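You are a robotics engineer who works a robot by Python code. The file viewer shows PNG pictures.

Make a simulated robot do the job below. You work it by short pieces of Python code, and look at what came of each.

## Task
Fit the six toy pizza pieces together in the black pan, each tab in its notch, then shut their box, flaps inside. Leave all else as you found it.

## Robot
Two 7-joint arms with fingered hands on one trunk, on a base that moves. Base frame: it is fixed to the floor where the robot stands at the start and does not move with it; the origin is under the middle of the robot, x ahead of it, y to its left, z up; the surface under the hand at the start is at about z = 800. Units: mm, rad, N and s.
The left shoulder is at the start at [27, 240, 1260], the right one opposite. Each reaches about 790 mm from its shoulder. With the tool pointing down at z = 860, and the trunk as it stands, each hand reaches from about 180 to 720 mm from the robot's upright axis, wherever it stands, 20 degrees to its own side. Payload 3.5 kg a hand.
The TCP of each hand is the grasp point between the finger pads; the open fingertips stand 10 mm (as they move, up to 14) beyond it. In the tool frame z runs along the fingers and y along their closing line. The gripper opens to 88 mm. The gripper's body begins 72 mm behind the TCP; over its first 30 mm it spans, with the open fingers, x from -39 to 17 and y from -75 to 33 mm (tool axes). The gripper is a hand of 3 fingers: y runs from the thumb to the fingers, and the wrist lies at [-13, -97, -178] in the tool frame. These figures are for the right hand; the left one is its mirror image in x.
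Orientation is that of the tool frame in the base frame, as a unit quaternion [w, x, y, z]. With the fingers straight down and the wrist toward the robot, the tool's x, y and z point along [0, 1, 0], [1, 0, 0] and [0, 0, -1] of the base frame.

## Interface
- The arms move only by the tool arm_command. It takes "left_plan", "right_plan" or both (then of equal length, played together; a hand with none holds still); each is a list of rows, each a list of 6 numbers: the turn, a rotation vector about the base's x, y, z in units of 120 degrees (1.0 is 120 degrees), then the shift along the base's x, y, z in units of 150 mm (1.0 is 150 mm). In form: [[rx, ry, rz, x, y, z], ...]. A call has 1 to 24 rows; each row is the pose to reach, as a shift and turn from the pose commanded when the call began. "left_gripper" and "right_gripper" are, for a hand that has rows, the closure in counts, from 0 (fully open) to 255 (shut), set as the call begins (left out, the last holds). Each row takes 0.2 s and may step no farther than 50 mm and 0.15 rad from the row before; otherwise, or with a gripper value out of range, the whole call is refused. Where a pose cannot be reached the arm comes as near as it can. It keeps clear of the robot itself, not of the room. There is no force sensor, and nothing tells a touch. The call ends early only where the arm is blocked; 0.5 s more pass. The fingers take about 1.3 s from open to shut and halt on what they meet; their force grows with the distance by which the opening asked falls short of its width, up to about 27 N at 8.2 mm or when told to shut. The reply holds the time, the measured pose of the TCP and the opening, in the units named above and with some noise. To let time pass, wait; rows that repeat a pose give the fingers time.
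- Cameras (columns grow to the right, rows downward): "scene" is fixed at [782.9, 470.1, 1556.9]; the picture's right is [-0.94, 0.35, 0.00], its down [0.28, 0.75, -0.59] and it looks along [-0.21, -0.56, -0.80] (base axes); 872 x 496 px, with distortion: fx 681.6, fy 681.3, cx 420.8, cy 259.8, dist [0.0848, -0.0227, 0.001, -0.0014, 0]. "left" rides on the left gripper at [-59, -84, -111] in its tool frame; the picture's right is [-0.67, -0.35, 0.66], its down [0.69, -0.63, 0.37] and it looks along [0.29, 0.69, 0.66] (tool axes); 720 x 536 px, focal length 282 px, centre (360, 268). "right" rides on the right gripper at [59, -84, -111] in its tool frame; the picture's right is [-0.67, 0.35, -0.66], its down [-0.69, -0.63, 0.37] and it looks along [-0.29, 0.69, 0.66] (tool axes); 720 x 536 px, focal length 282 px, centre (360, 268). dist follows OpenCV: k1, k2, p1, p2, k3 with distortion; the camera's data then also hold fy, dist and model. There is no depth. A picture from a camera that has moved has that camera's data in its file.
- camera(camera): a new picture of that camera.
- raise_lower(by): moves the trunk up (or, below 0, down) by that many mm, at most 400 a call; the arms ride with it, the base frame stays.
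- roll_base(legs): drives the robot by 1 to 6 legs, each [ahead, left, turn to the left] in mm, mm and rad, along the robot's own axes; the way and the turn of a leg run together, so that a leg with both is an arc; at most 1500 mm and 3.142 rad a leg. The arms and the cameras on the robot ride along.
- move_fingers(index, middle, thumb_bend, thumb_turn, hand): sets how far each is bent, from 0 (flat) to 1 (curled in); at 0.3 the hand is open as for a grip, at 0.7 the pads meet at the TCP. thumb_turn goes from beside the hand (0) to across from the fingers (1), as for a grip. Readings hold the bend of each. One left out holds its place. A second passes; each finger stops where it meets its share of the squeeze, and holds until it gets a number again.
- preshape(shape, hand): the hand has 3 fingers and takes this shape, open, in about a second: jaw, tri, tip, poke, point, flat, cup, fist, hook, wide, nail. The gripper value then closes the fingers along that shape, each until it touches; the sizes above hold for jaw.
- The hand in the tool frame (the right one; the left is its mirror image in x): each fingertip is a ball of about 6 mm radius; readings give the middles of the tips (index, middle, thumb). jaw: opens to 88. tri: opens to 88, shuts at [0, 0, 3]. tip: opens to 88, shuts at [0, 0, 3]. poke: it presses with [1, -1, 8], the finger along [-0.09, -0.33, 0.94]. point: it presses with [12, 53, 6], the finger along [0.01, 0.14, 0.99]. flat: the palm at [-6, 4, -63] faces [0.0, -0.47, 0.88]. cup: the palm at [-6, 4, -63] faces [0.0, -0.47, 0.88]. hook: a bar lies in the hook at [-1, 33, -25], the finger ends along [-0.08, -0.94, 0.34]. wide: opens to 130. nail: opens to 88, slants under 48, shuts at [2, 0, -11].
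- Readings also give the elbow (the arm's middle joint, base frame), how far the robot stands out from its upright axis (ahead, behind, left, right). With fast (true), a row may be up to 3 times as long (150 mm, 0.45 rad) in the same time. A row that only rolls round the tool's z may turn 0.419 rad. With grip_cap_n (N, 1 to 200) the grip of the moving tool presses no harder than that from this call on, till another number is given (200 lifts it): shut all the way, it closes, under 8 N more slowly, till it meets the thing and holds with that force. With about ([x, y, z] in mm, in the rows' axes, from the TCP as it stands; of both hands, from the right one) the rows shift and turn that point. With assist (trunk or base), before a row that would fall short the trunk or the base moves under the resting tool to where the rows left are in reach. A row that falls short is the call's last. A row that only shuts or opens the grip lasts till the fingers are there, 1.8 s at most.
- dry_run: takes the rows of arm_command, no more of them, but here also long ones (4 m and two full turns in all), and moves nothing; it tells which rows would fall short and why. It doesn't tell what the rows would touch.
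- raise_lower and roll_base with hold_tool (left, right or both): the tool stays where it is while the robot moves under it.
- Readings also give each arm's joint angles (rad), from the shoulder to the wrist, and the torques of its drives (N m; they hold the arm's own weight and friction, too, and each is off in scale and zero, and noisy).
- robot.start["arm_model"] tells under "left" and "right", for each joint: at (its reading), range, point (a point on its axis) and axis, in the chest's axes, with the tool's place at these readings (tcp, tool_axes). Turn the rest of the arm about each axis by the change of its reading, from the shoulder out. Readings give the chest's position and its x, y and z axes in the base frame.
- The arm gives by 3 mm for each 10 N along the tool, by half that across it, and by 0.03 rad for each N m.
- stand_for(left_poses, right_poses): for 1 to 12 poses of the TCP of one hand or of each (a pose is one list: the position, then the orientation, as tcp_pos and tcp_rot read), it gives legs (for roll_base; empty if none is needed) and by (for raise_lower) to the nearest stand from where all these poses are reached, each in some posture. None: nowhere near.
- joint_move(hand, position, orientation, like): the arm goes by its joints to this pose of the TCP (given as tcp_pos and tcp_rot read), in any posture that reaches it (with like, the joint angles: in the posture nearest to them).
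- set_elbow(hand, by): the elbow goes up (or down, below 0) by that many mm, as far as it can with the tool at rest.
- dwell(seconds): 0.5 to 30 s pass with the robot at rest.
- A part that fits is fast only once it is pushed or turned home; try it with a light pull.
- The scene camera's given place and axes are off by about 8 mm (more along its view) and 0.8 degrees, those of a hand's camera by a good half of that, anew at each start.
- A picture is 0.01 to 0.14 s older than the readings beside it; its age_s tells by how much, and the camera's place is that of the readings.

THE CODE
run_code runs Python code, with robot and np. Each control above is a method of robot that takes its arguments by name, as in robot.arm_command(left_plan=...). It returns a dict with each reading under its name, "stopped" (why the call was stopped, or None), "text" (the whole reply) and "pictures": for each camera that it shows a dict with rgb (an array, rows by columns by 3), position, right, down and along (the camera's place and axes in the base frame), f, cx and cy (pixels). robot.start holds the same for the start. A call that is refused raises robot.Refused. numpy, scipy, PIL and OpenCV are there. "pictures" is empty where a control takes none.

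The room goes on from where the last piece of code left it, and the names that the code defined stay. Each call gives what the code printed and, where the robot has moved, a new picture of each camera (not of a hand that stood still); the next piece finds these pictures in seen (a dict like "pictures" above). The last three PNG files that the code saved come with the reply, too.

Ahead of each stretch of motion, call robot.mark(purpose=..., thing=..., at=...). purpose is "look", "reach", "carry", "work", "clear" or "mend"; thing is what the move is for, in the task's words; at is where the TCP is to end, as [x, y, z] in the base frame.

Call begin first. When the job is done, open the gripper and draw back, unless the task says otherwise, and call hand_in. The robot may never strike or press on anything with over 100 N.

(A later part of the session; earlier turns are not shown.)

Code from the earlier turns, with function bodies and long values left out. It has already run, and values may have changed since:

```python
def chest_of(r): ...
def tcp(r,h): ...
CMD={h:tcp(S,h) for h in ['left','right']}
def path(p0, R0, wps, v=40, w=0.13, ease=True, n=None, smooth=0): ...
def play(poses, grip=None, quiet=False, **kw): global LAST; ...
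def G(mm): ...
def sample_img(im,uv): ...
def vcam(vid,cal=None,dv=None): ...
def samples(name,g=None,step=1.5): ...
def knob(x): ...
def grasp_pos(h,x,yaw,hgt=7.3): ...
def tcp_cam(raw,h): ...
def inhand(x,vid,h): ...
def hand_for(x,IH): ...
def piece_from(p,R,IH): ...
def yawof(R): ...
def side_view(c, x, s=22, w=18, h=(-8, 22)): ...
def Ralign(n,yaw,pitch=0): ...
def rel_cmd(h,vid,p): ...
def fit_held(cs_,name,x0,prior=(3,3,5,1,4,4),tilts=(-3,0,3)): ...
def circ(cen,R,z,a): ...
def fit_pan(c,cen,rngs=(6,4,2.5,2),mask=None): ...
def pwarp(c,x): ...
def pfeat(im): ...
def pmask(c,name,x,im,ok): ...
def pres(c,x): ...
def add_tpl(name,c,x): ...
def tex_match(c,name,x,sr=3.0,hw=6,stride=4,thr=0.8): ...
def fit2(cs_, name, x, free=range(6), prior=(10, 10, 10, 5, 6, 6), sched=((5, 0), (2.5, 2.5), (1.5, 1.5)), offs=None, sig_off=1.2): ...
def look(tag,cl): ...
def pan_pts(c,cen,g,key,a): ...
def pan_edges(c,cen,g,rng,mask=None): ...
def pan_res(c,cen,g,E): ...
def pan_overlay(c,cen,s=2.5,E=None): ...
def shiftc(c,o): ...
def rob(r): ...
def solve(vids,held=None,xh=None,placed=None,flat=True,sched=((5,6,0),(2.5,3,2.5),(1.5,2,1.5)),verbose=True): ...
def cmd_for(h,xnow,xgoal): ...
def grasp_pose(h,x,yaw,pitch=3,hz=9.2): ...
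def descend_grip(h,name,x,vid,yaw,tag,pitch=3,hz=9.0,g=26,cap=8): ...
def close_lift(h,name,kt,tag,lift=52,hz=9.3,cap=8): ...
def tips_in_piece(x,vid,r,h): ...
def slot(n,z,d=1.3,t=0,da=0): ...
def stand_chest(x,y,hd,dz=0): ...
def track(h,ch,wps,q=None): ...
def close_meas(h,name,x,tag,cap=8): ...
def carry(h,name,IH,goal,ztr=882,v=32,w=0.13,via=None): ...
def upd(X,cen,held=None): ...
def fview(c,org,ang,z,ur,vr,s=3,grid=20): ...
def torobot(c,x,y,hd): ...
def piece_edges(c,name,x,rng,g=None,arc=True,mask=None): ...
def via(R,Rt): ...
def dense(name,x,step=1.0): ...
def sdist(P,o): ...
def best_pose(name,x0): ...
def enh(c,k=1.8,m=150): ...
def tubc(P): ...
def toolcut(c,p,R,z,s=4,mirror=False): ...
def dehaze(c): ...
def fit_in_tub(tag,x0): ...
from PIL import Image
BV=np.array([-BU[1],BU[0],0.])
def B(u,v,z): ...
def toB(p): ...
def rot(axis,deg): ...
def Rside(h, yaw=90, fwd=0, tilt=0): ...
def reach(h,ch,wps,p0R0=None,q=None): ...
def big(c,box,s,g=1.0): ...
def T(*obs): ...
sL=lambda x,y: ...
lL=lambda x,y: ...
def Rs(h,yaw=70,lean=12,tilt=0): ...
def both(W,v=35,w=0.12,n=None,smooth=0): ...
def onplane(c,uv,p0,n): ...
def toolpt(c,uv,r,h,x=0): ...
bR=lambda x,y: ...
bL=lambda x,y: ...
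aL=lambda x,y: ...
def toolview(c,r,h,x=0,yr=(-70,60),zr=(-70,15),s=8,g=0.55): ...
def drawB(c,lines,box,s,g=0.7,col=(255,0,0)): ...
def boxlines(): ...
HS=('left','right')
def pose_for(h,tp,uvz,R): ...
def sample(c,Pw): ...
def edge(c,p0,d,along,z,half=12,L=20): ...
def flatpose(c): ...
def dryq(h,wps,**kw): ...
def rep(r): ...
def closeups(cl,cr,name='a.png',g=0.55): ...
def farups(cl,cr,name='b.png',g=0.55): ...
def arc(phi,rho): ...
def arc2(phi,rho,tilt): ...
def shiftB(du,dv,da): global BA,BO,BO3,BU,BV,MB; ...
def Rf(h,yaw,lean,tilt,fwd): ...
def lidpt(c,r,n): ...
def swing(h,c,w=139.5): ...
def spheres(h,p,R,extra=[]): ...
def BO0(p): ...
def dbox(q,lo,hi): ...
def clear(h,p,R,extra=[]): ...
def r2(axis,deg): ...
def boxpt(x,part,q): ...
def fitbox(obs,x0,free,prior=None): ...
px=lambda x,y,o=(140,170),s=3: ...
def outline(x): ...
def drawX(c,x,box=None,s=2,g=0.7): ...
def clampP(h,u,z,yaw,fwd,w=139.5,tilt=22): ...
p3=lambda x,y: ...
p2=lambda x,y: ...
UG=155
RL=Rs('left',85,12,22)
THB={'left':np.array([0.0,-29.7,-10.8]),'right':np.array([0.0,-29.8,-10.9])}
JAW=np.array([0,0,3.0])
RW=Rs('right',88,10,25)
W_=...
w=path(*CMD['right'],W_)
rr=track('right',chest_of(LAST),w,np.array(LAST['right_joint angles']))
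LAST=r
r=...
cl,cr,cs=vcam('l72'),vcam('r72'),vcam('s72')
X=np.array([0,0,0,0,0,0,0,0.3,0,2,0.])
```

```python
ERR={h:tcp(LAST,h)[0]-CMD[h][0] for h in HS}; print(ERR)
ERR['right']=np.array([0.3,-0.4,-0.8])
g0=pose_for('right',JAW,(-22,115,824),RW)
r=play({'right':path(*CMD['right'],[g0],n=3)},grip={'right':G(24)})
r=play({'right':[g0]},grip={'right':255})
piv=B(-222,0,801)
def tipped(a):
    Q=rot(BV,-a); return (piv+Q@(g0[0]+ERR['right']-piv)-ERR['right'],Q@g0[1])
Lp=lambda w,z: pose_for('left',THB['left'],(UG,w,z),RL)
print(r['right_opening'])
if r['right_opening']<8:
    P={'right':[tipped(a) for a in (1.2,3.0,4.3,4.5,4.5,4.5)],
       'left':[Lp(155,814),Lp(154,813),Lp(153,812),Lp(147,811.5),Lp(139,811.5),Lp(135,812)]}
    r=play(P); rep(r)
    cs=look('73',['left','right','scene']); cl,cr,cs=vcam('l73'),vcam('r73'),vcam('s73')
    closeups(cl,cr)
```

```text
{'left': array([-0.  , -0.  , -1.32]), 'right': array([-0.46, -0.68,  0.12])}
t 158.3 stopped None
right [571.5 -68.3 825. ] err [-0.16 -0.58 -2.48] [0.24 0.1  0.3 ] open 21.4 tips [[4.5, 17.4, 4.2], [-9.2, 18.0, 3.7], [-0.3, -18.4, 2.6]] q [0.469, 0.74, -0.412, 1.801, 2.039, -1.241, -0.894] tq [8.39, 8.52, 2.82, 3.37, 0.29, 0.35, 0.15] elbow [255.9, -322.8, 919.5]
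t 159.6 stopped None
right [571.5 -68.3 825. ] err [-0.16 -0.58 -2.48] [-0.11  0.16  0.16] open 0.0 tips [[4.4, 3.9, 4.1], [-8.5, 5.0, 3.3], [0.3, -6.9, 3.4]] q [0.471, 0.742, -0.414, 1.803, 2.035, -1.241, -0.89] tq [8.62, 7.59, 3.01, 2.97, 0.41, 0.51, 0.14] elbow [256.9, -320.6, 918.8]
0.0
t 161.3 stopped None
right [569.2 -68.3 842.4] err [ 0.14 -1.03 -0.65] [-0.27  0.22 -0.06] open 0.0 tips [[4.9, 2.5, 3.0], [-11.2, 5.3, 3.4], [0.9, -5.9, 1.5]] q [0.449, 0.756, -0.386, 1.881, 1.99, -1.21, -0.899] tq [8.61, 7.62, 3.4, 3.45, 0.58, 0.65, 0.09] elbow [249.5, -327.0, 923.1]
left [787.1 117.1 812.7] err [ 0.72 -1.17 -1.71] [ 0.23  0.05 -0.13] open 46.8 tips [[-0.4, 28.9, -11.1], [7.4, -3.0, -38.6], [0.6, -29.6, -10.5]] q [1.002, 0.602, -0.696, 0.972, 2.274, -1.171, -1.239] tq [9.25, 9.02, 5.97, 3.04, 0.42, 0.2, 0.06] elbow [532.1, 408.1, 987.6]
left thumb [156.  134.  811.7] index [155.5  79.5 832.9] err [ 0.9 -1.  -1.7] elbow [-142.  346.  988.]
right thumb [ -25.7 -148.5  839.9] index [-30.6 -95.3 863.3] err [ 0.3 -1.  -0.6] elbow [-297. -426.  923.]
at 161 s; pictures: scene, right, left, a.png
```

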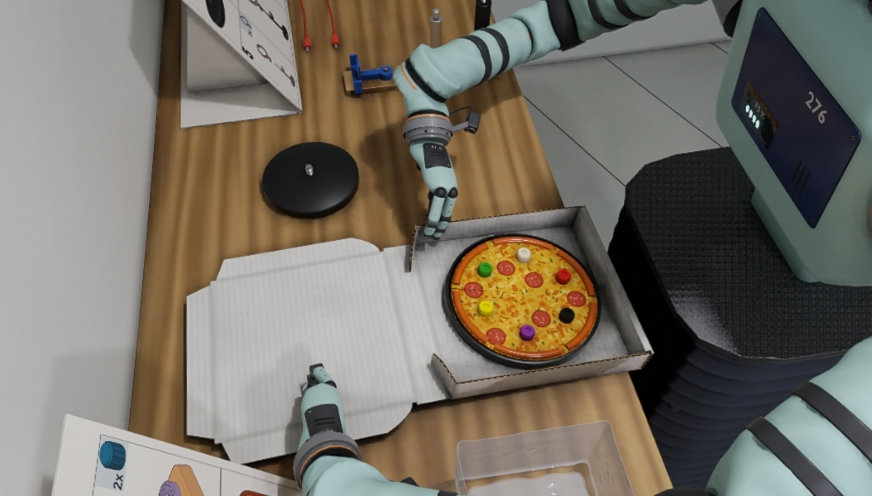

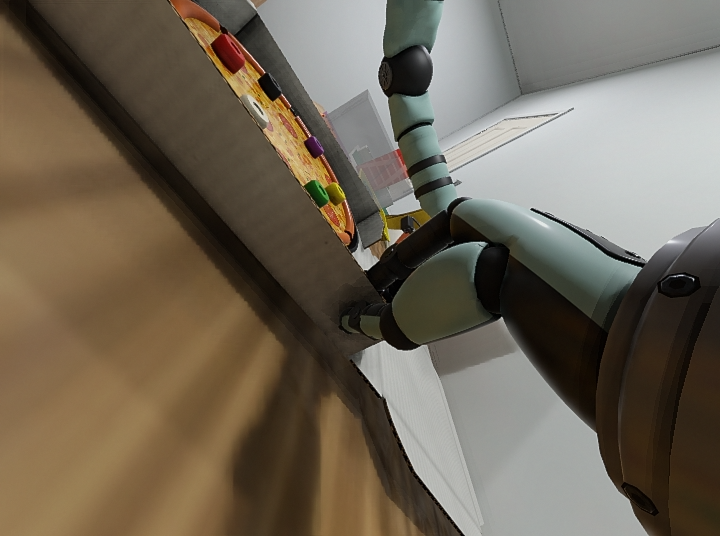

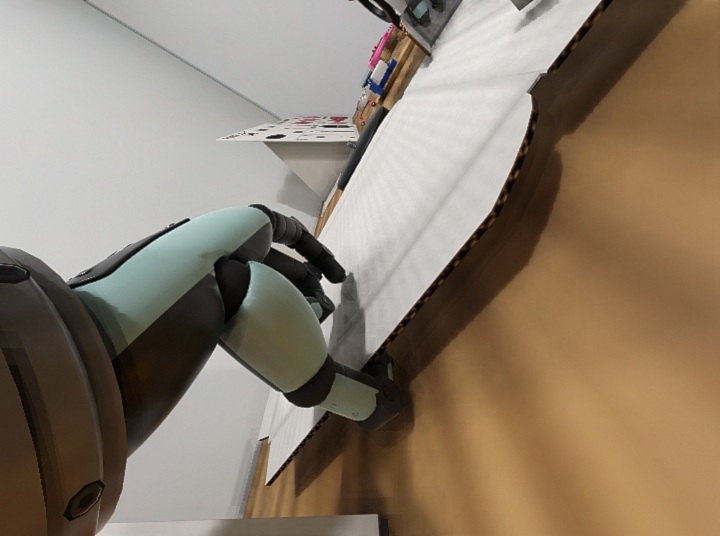

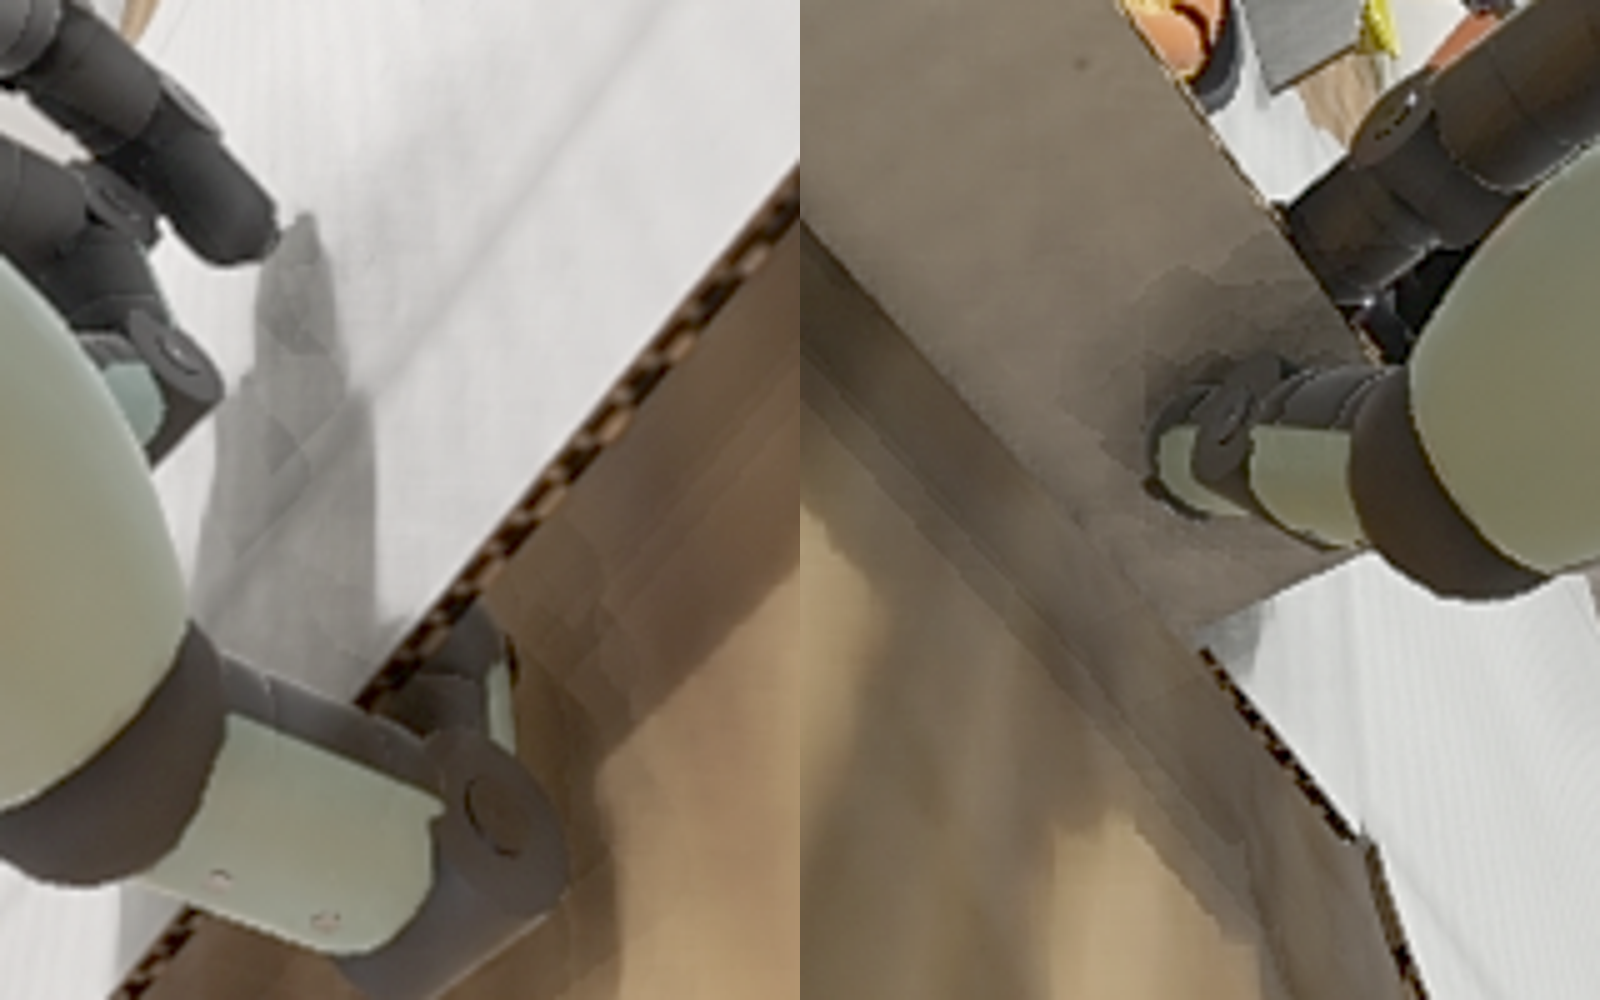

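```python
r=play({'right':[tipped(a) for a in (3.4,1.6,0.3)],'left':[Lp(135,812.5),Lp(135,813),Lp(135,813)]})
r=play({'right':[tipped(0.3)]},grip={'right':G(22)})
RR=Rs('right',85,12,22)
r=play({'right':path(*CMD['right'],[pose_for('right',JAW,(-18,115,862),RW),pose_for('right',JAW,(70,125,878),RR)],v=40)})
r=robot.preshape(shape='nail',hand='right'); LAST=r
robot.mark(purpose='reach',thing='box: right side flap',at=B(UG,-112,812).round().tolist())
r=play({'right':path(*CMD['right'],[pose_for('right',THB['right'],(140,154,850),RR),pose_for('right',THB['right'],(UG,154,822),RR)],n=6)},grip={'right':G(47)}); rep(r)
cs=look('74',['left','right','scene']); cl,cr,cs=vcam('l74'),vcam('r74'),vcam('s74')
X=np.array([0,0,0,0,0,0,3.8,3.8,0,0,0.])
drawX(cr,X,(0,0,720,536),2).save('a.png'); drawX(cs,X,(170,190,680,480),3).save('b.png')
```

```text
t 162.1 stopped None
right [572.8 -68.3 827.2] err [ 1.28 -0.61 -1.32] [-0.05 -0.06 -0.19] open 0.0 tips [[4.9, 2.5, 3.0], [-11.2, 5.3, 3.4], [0.9, -5.9, 1.5]] q [0.468, 0.745, -0.412, 1.813, 2.028, -1.232, -0.888] tq [8.83, 7.75, 2.97, 3.71, 0.52, 0.52, 0.16] elbow [253.3, -323.4, 920.0]
left [786.1 118.3 813.7] err [-0.28  0.03 -1.71] [ 0.23  0.05 -0.13] open 46.6 tips [[-0.4, 28.9, -11.1], [7.4, -3.0, -38.6], [0.6, -29.6, -10.5]] q [1.004, 0.602, -0.696, 0.974, 2.276, -1.173, -1.237] tq [9.37, 8.99, 6.19, 2.76, 0.54, 0.22, -0.05] elbow [530.9, 411.1, 987.5]
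t 163.6 stopped None
right [571.7 -68.1 828.1] err [ 0.18 -0.41 -0.42] [-0.06  0.03 -0.05] open 23.7 tips [[5.2, 17.1, 2.9], [-9.9, 17.3, 3.2], [-0.2, -18.1, 2.0]] q [0.469, 0.744, -0.414, 1.812, 2.026, -1.23, -0.888] tq [8.33, 7.94, 2.98, 3.15, 0.33, 0.33, 0.11] elbow [258.6, -320.2, 922.5]
t 165.1 stopped None
right [661.7 -93.6 880.3] err [ 1.16 -0.77 -1.22] [-0.2   0.27 -0.11] open 23.7 tips [[5.2, 17.1, 2.9], [-9.9, 17.3, 3.2], [-0.2, -18.1, 2.0]] q [0.756, 0.742, -0.436, 1.573, 2.072, -1.302, -0.808] tq [11.1, 9.14, 3.57, 3.0, 0.28, 0.41, 0.09] elbow [332.4, -319.3, 963.8]
t 167.7 stopped None
right [ 749.  -103.8  821.7] err [ 0.88  0.23 -2.13] [-0.1   0.24  0.02] open 44.8 tips [[0.9, 29.4, -11.0], [-7.3, -3.3, -39.8], [-0.2, -29.1, -10.6]] q [0.986, 0.492, -0.431, 0.892, 2.128, -1.407, -1.178] tq [13.38, 7.94, 1.78, 3.61, 0.34, 0.27, 0.17] elbow [405.9, -253.0, 977.3]
left thumb [154.9 135.2 812.6] index [154.3  80.7 833.9] err [-0.2  0.2 -1.8] elbow [-144.  348.  986.]
right thumb [ 155.5 -153.3  820.8] index [155.  -98.8 841.8] err [ 0.8  0.4 -2.1] elbow [-155. -326.  977.]
at 168 s; pictures: scene, right, a.png, b.png
```

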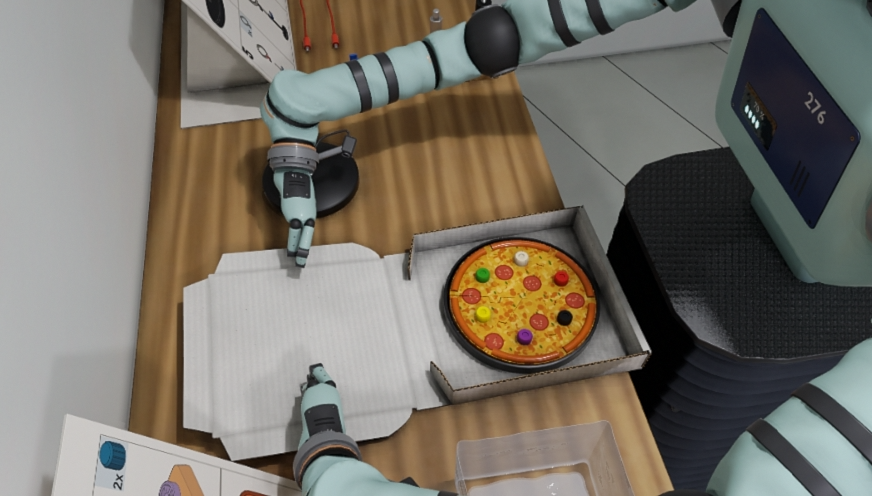

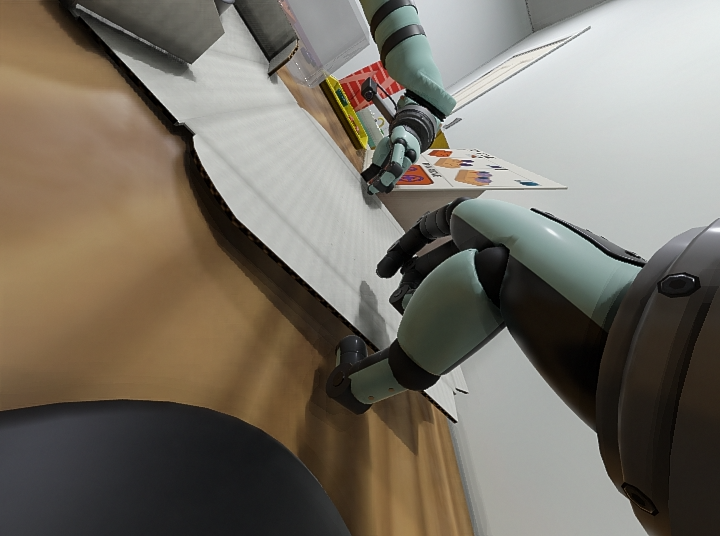

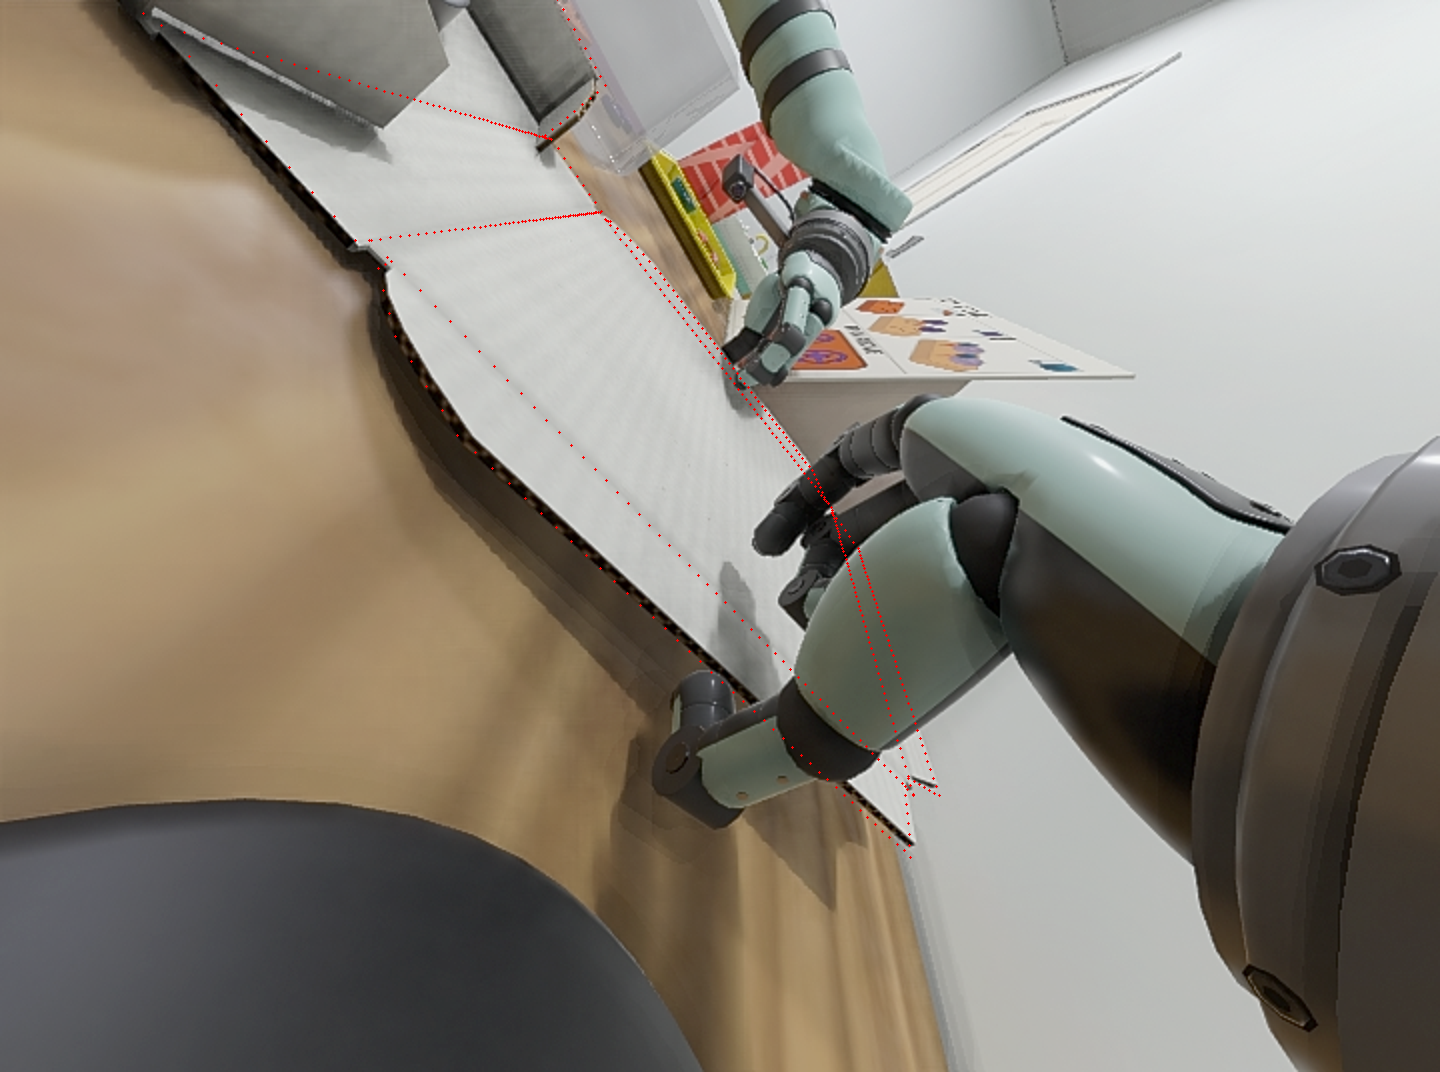

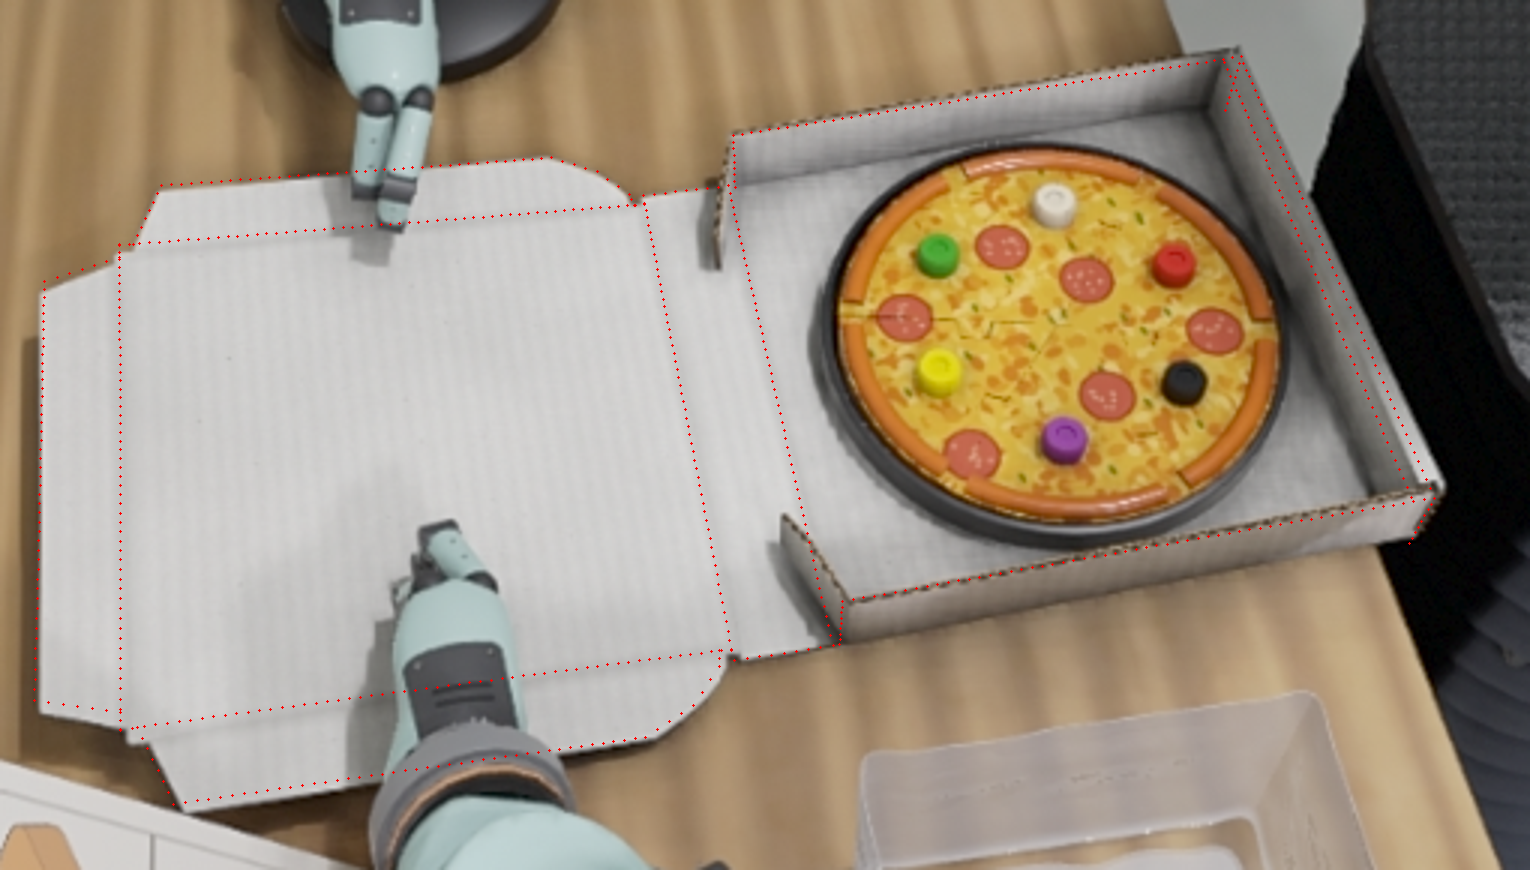

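```python
obs=[(cs,k,p3(*xy)) for k,xy in dict(fR=(42,292),fL=(40,712),dR=(116,253),dL=(127,742),sfR=(160,190),sfL=(186,812),snR=(549,158),snL=(654,738),wR=(646,198),wL=(738,659),trR=(734,133),trL=(850,601),tfR=(1237,49),tfL=(1437,488)).items()]
obs+=[(cr,'wR',p2(357,245)),(cr,'sfR',p2(914,842)),(cr,'snR',p2(476,441)),(cr,'fR',p2(937,785)),(cr,'trL',p2(595,78))]
X,res=fitbox(obs,X,[0,1,3,6,7,8,9,10])
shiftB(X[0],X[1],X[3]); X[[0,1,3]]=0
for pt,s in (('L',1),('R',-1)): print(pt,toB(boxpt(X,pt,(UG,s*141.5,-1.5))).round(1))
rep(LAST)
```

```text
{'du': -1.1, 'dv': -0.2, 'dz': 0.0, 'yaw': 1.0, 'tilt': 0.0, 'roll': 0.0, 'alpha': 3.1, 'gamma': 4.6, 'phiL': 1.0, 'phiR': 4.3, 'phiF': 1.1} rms 1.05
L [154.1 141.5 818.7]
R [ 153.8 -141.5  820.4]
left thumb [158.3 132.7 812.6] index [156.8  78.2 833.9] err [-0.2  0.2 -1.8] elbow [-136.  351.  986.]
right thumb [ 153.8 -155.8  820.8] index [ 154.2 -101.3  841.8] err [ 0.8  0.4 -2.1] elbow [-160. -323.  977.]
at 168 s; pictures: none, as the robot has not moved
```

```python
UG=158
ERR={'left':np.array([-0.1,0.0,-1.7]),'right':np.array([0.9,0.1,-1.9])}
def TH(h,d,z,tilt,u=None,yaw=85): return pose_for(h,THB[h],(UG if u is None else u,110.5+d,z),Rs(h,yaw,12,tilt))
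r=play({'right':[TH('right',43,815,22),TH('right',39,812.5,22),TH('right',29,812.3,22),TH('right',23,812.5,22)]}); rep(r)
cs=look('75',['left','right','scene']); cl,cr,cs=vcam('l75'),vcam('r75'),vcam('s75')
closeups(cl,cr)
```

```text
t 169.0 stopped None
right [755.8 -82.6 812.8] err [ 0.71 -0.24 -2.63] [-0.39 -0.14 -0.04] open 47.8 tips [[0.9, 29.4, -11.0], [-7.3, -3.3, -39.8], [-0.5, -30.5, -11.6]] q [1.016, 0.438, -0.438, 0.829, 2.101, -1.389, -1.216] tq [14.32, 6.75, 2.25, 3.19, 0.44, 0.15, 0.11] elbow [415.5, -234.5, 975.5]
left thumb [158.3 132.6 812.7] index [156.8  78.1 834. ] err [-0.2  0.1 -1.7] elbow [-136.  351.  986.]
right thumb [ 157.8 -133.9  812. ] index [157.2 -79.3 832.8] err [ 0.7 -0.1 -2.6] elbow [-153. -304.  976.]
at 169 s; pictures: scene, right, a.png
```

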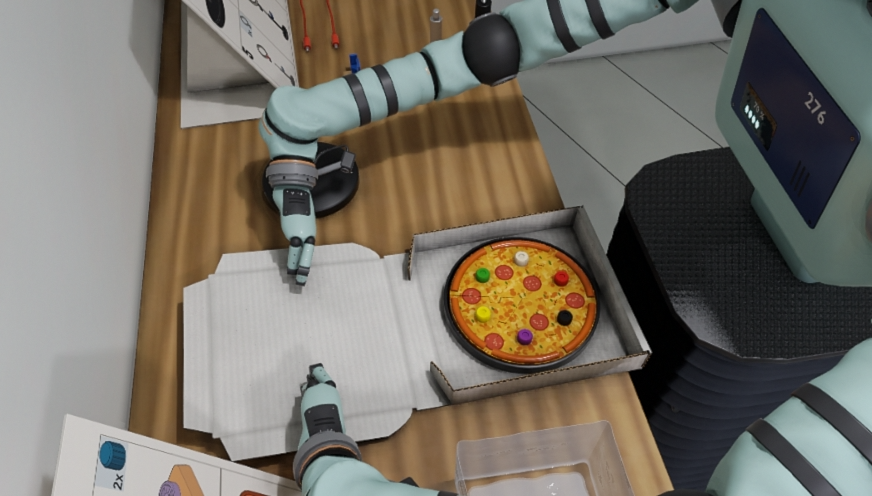

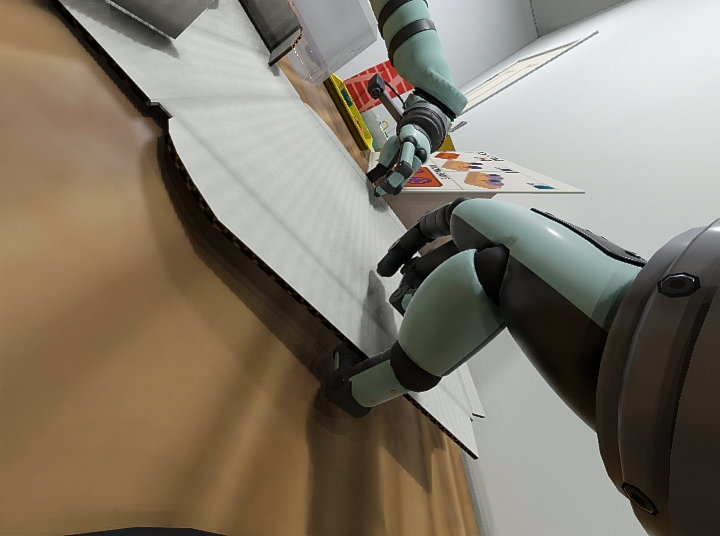

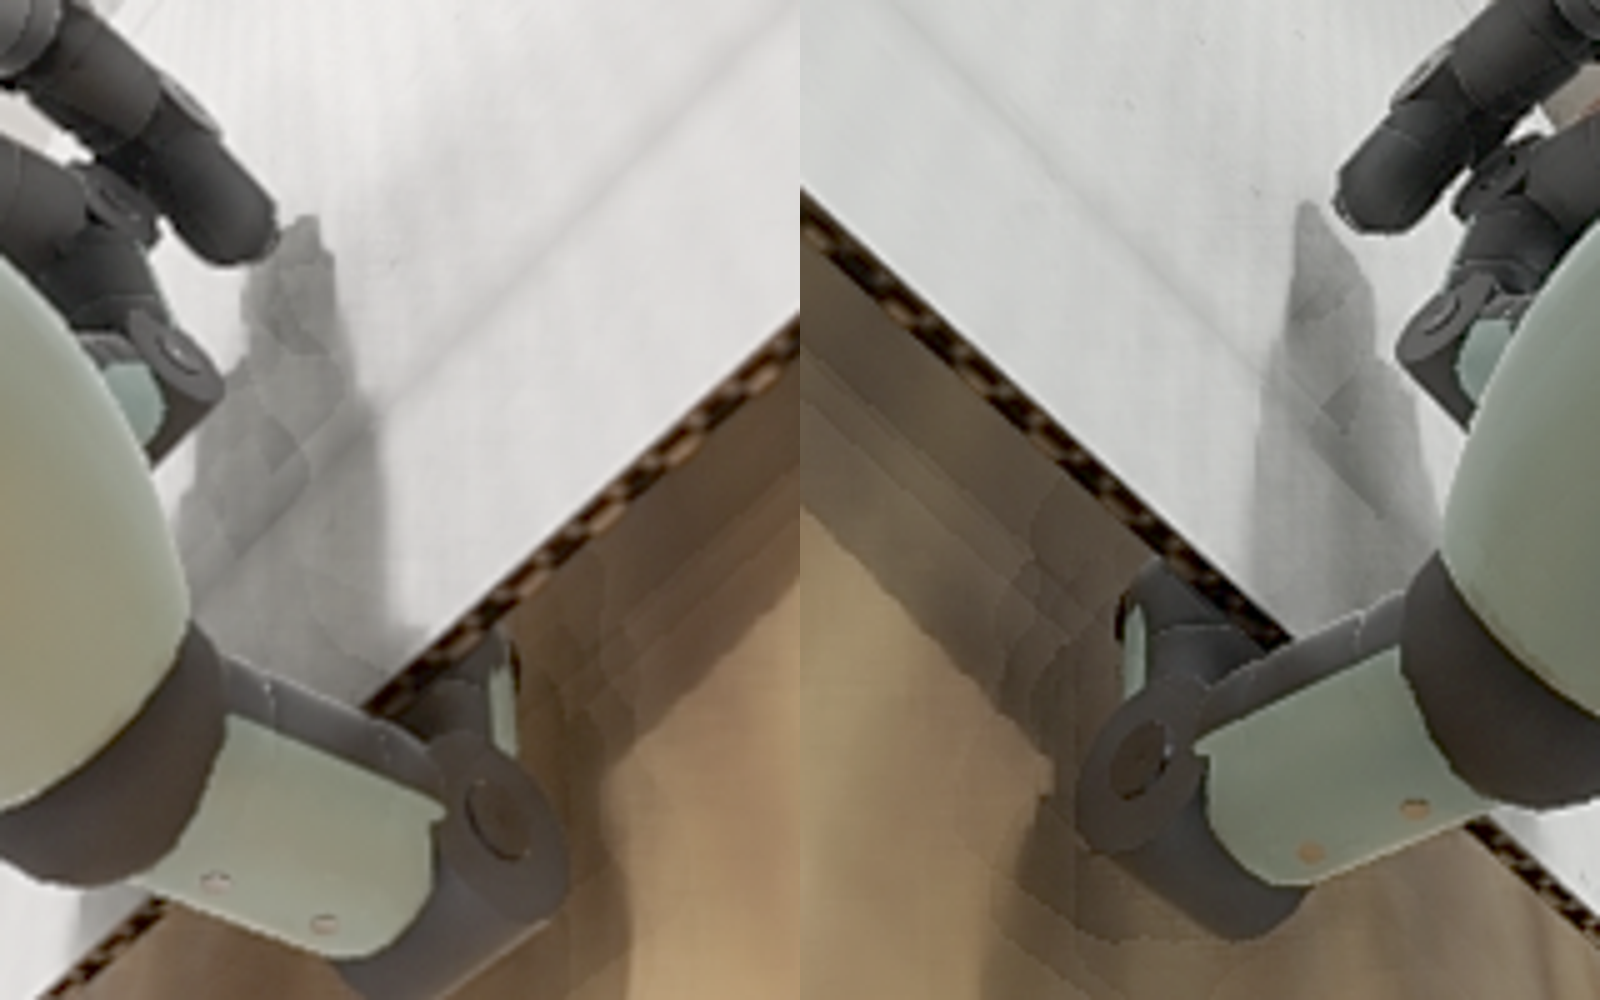

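```python
def tiltfor(z,zi=811.5): return np.degrees(np.arcsin((zi-z)/58.5/0.978))
S=[(22.3,813,17),(22,813,12),(21.7,813,7),(21.4,813.5,2),(20.5,814.5,tiltfor(814.5)),(18.5,817,tiltfor(817)),(16.5,819.5,tiltfor(819.5))]
P={h:[TH(h,*s) for s in S] for h in HS}
print(clear('left',*P['left'][-1]))
robot.mark(purpose='work',thing='box: fold the side flaps',at=P['left'][-1][0].round().tolist())
r=play(P); rep(r)
cs=look('76',['left','right','scene']); cl,cr,cs=vcam('l76'),vcam('r76'),vcam('s76')
closeups(cl,cr)
```

```text
{'tub': 41, 'table': 10, 'card': 39, 'lamp': 232}
t 171.0 stopped None
left [789.7 118.2 805.9] err [ 0.36  1.84 -0.78] [-1.05  0.2  -0.18] open 43.5 tips [[0.2, 25.8, -11.6], [7.4, -3.0, -38.6], [0.5, -30.1, -9.9]] q [1.239, 0.651, -1.094, 1.117, 1.834, -1.087, -0.634] tq [11.33, 3.58, 7.73, 2.2, 0.4, 0.41, 0.08] elbow [561.4, 389.1, 1043.8]
right [760.6 -80.9 804.7] err [ 2.17 -0.56 -2.07] [ 0.93 -0.41  0.27] open 43.7 tips [[-0.4, 26.6, -11.8], [-7.3, -3.3, -39.8], [0.5, -29.5, -9.8]] q [1.148, 0.464, -0.744, 0.983, 1.674, -1.339, -0.721] tq [15.23, 3.29, 2.37, 3.35, 0.26, 0.45, 0.17] elbow [435.3, -227.1, 1008.0]
left thumb [158.3 129.2 819.9] index [164.2  71.4 813. ] err [ 0.1  1.9 -0.8] elbow [-103.  335. 1044.]
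right thumb [ 159.4 -127.7  818.8] index [165.2 -70.1 811.6] err [ 2.2 -0.2 -2.1] elbow [-135. -293. 1008.]
at 171 s; pictures: scene, right, left, a.png
```

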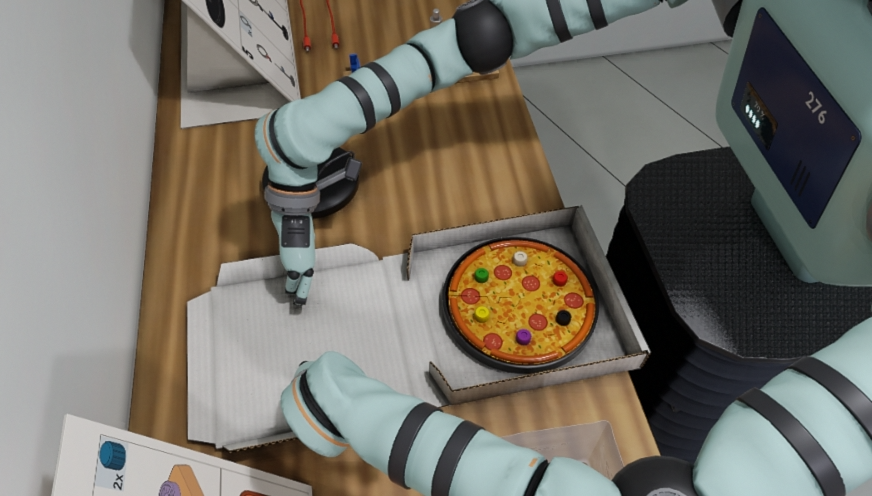

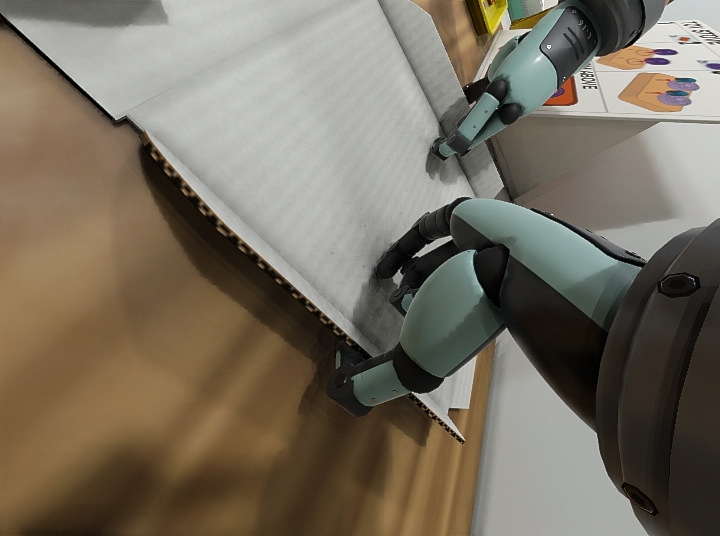

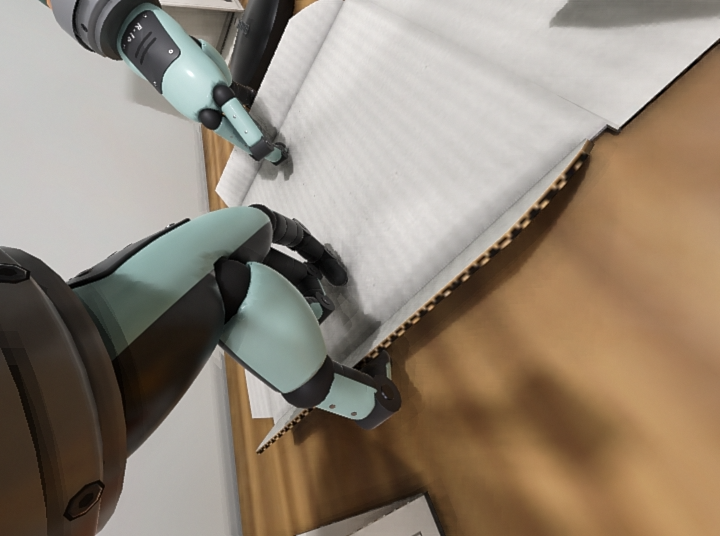

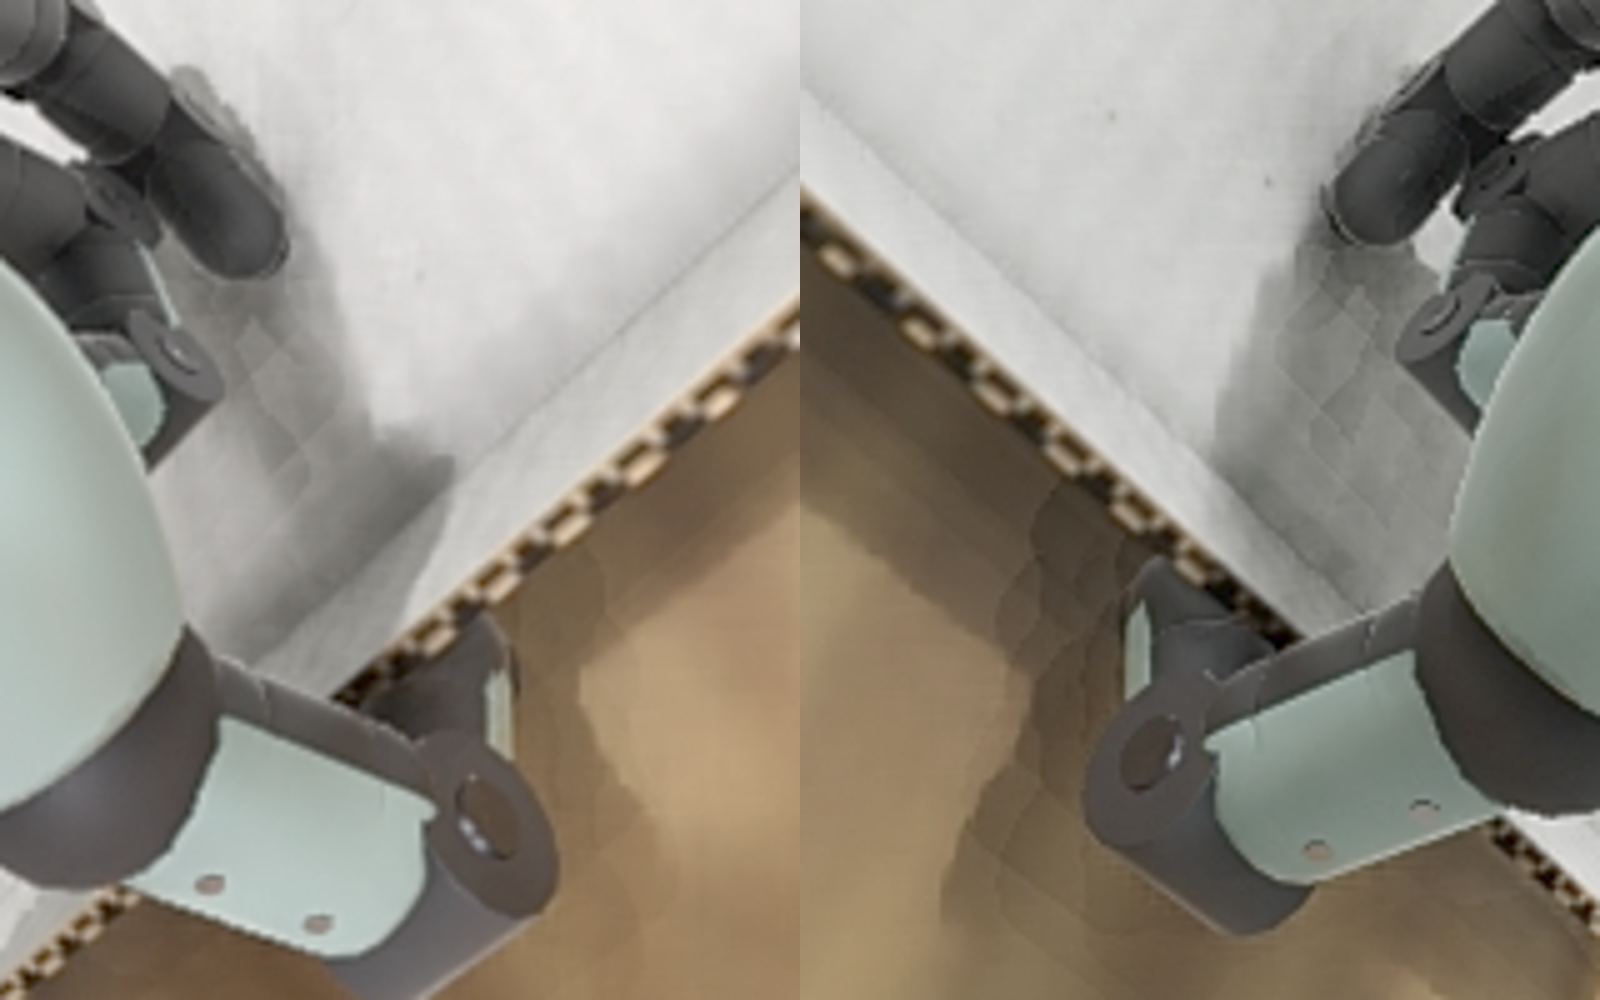

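```python
def fold(phi,l=22.0,lead=0.0):
    a=np.radians(phi); return (l*np.cos(a)+(8-lead)*np.sin(a), 802.5+l*np.sin(a)-(8-lead)*np.cos(a))
S=[fold(p,22,2.0) for p in (67,76,85,94,102)]
P={h:[TH(h,d,z,tiltfor(z,813+i*0.5)) for i,(d,z) in enumerate(S)] for h in HS}
print(np.round(S,1))
r=play(P); rep(r)
cs=look('77',['left','right','scene']); cl,cr,cs=vcam('l77'),vcam('r77'),vcam('s77')
X=np.array([0,0,0,0,0,0,0,0,100,100,0.])
drawX(cl,X,(150,0,720,536),2).save('a.png'); drawX(cr,X,(0,0,570,536),2).save('b.png')
```

```text
[[ 14.1 820.4]
 [ 11.1 822.4]
 [  7.9 823.9]
 [  4.5 824.9]
 [  1.3 825.3]]
t 172.7 stopped None
left [790.2 106.  809.3] err [ 2.88  4.06 -2.06] [-0.26  0.12  0.01] open 49.5 tips [[0.9, 33.9, -9.8], [7.4, -3.0, -38.6], [-0.8, -31.7, -11.9]] q [1.283, 0.614, -1.129, 1.1, 1.796, -1.117, -0.553] tq [12.6, -3.39, 8.46, 4.32, 1.81, 1.54, 0.12] elbow [565.8, 373.8, 1051.7]
right [762.1 -71.9 810.3] err [ 1.31 -5.93 -1.15] [ 0.39 -0.08 -0.05] open 48.7 tips [[0.0, 31.6, -9.6], [-7.3, -3.3, -39.8], [1.1, -30.9, -11.3]] q [1.185, 0.436, -0.777, 0.969, 1.637, -1.36, -0.649] tq [16.51, -3.68, 2.36, 5.78, 1.36, 1.51, 0.29] elbow [444.6, -217.2, 1014.0]
left thumb [160.4 116.3 824.8] index [166.9  59.1 814.8] err [ 2.2  4.5 -2.1] elbow [ -96.  320. 1052.]
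right thumb [ 159.3 -117.8  825.8] index [165.8 -60.6 815.7] err [ 2.2 -5.7 -1.1] elbow [-127. -282. 1014.]
at 173 s; pictures: scene, right, left, a.png, b.png
```

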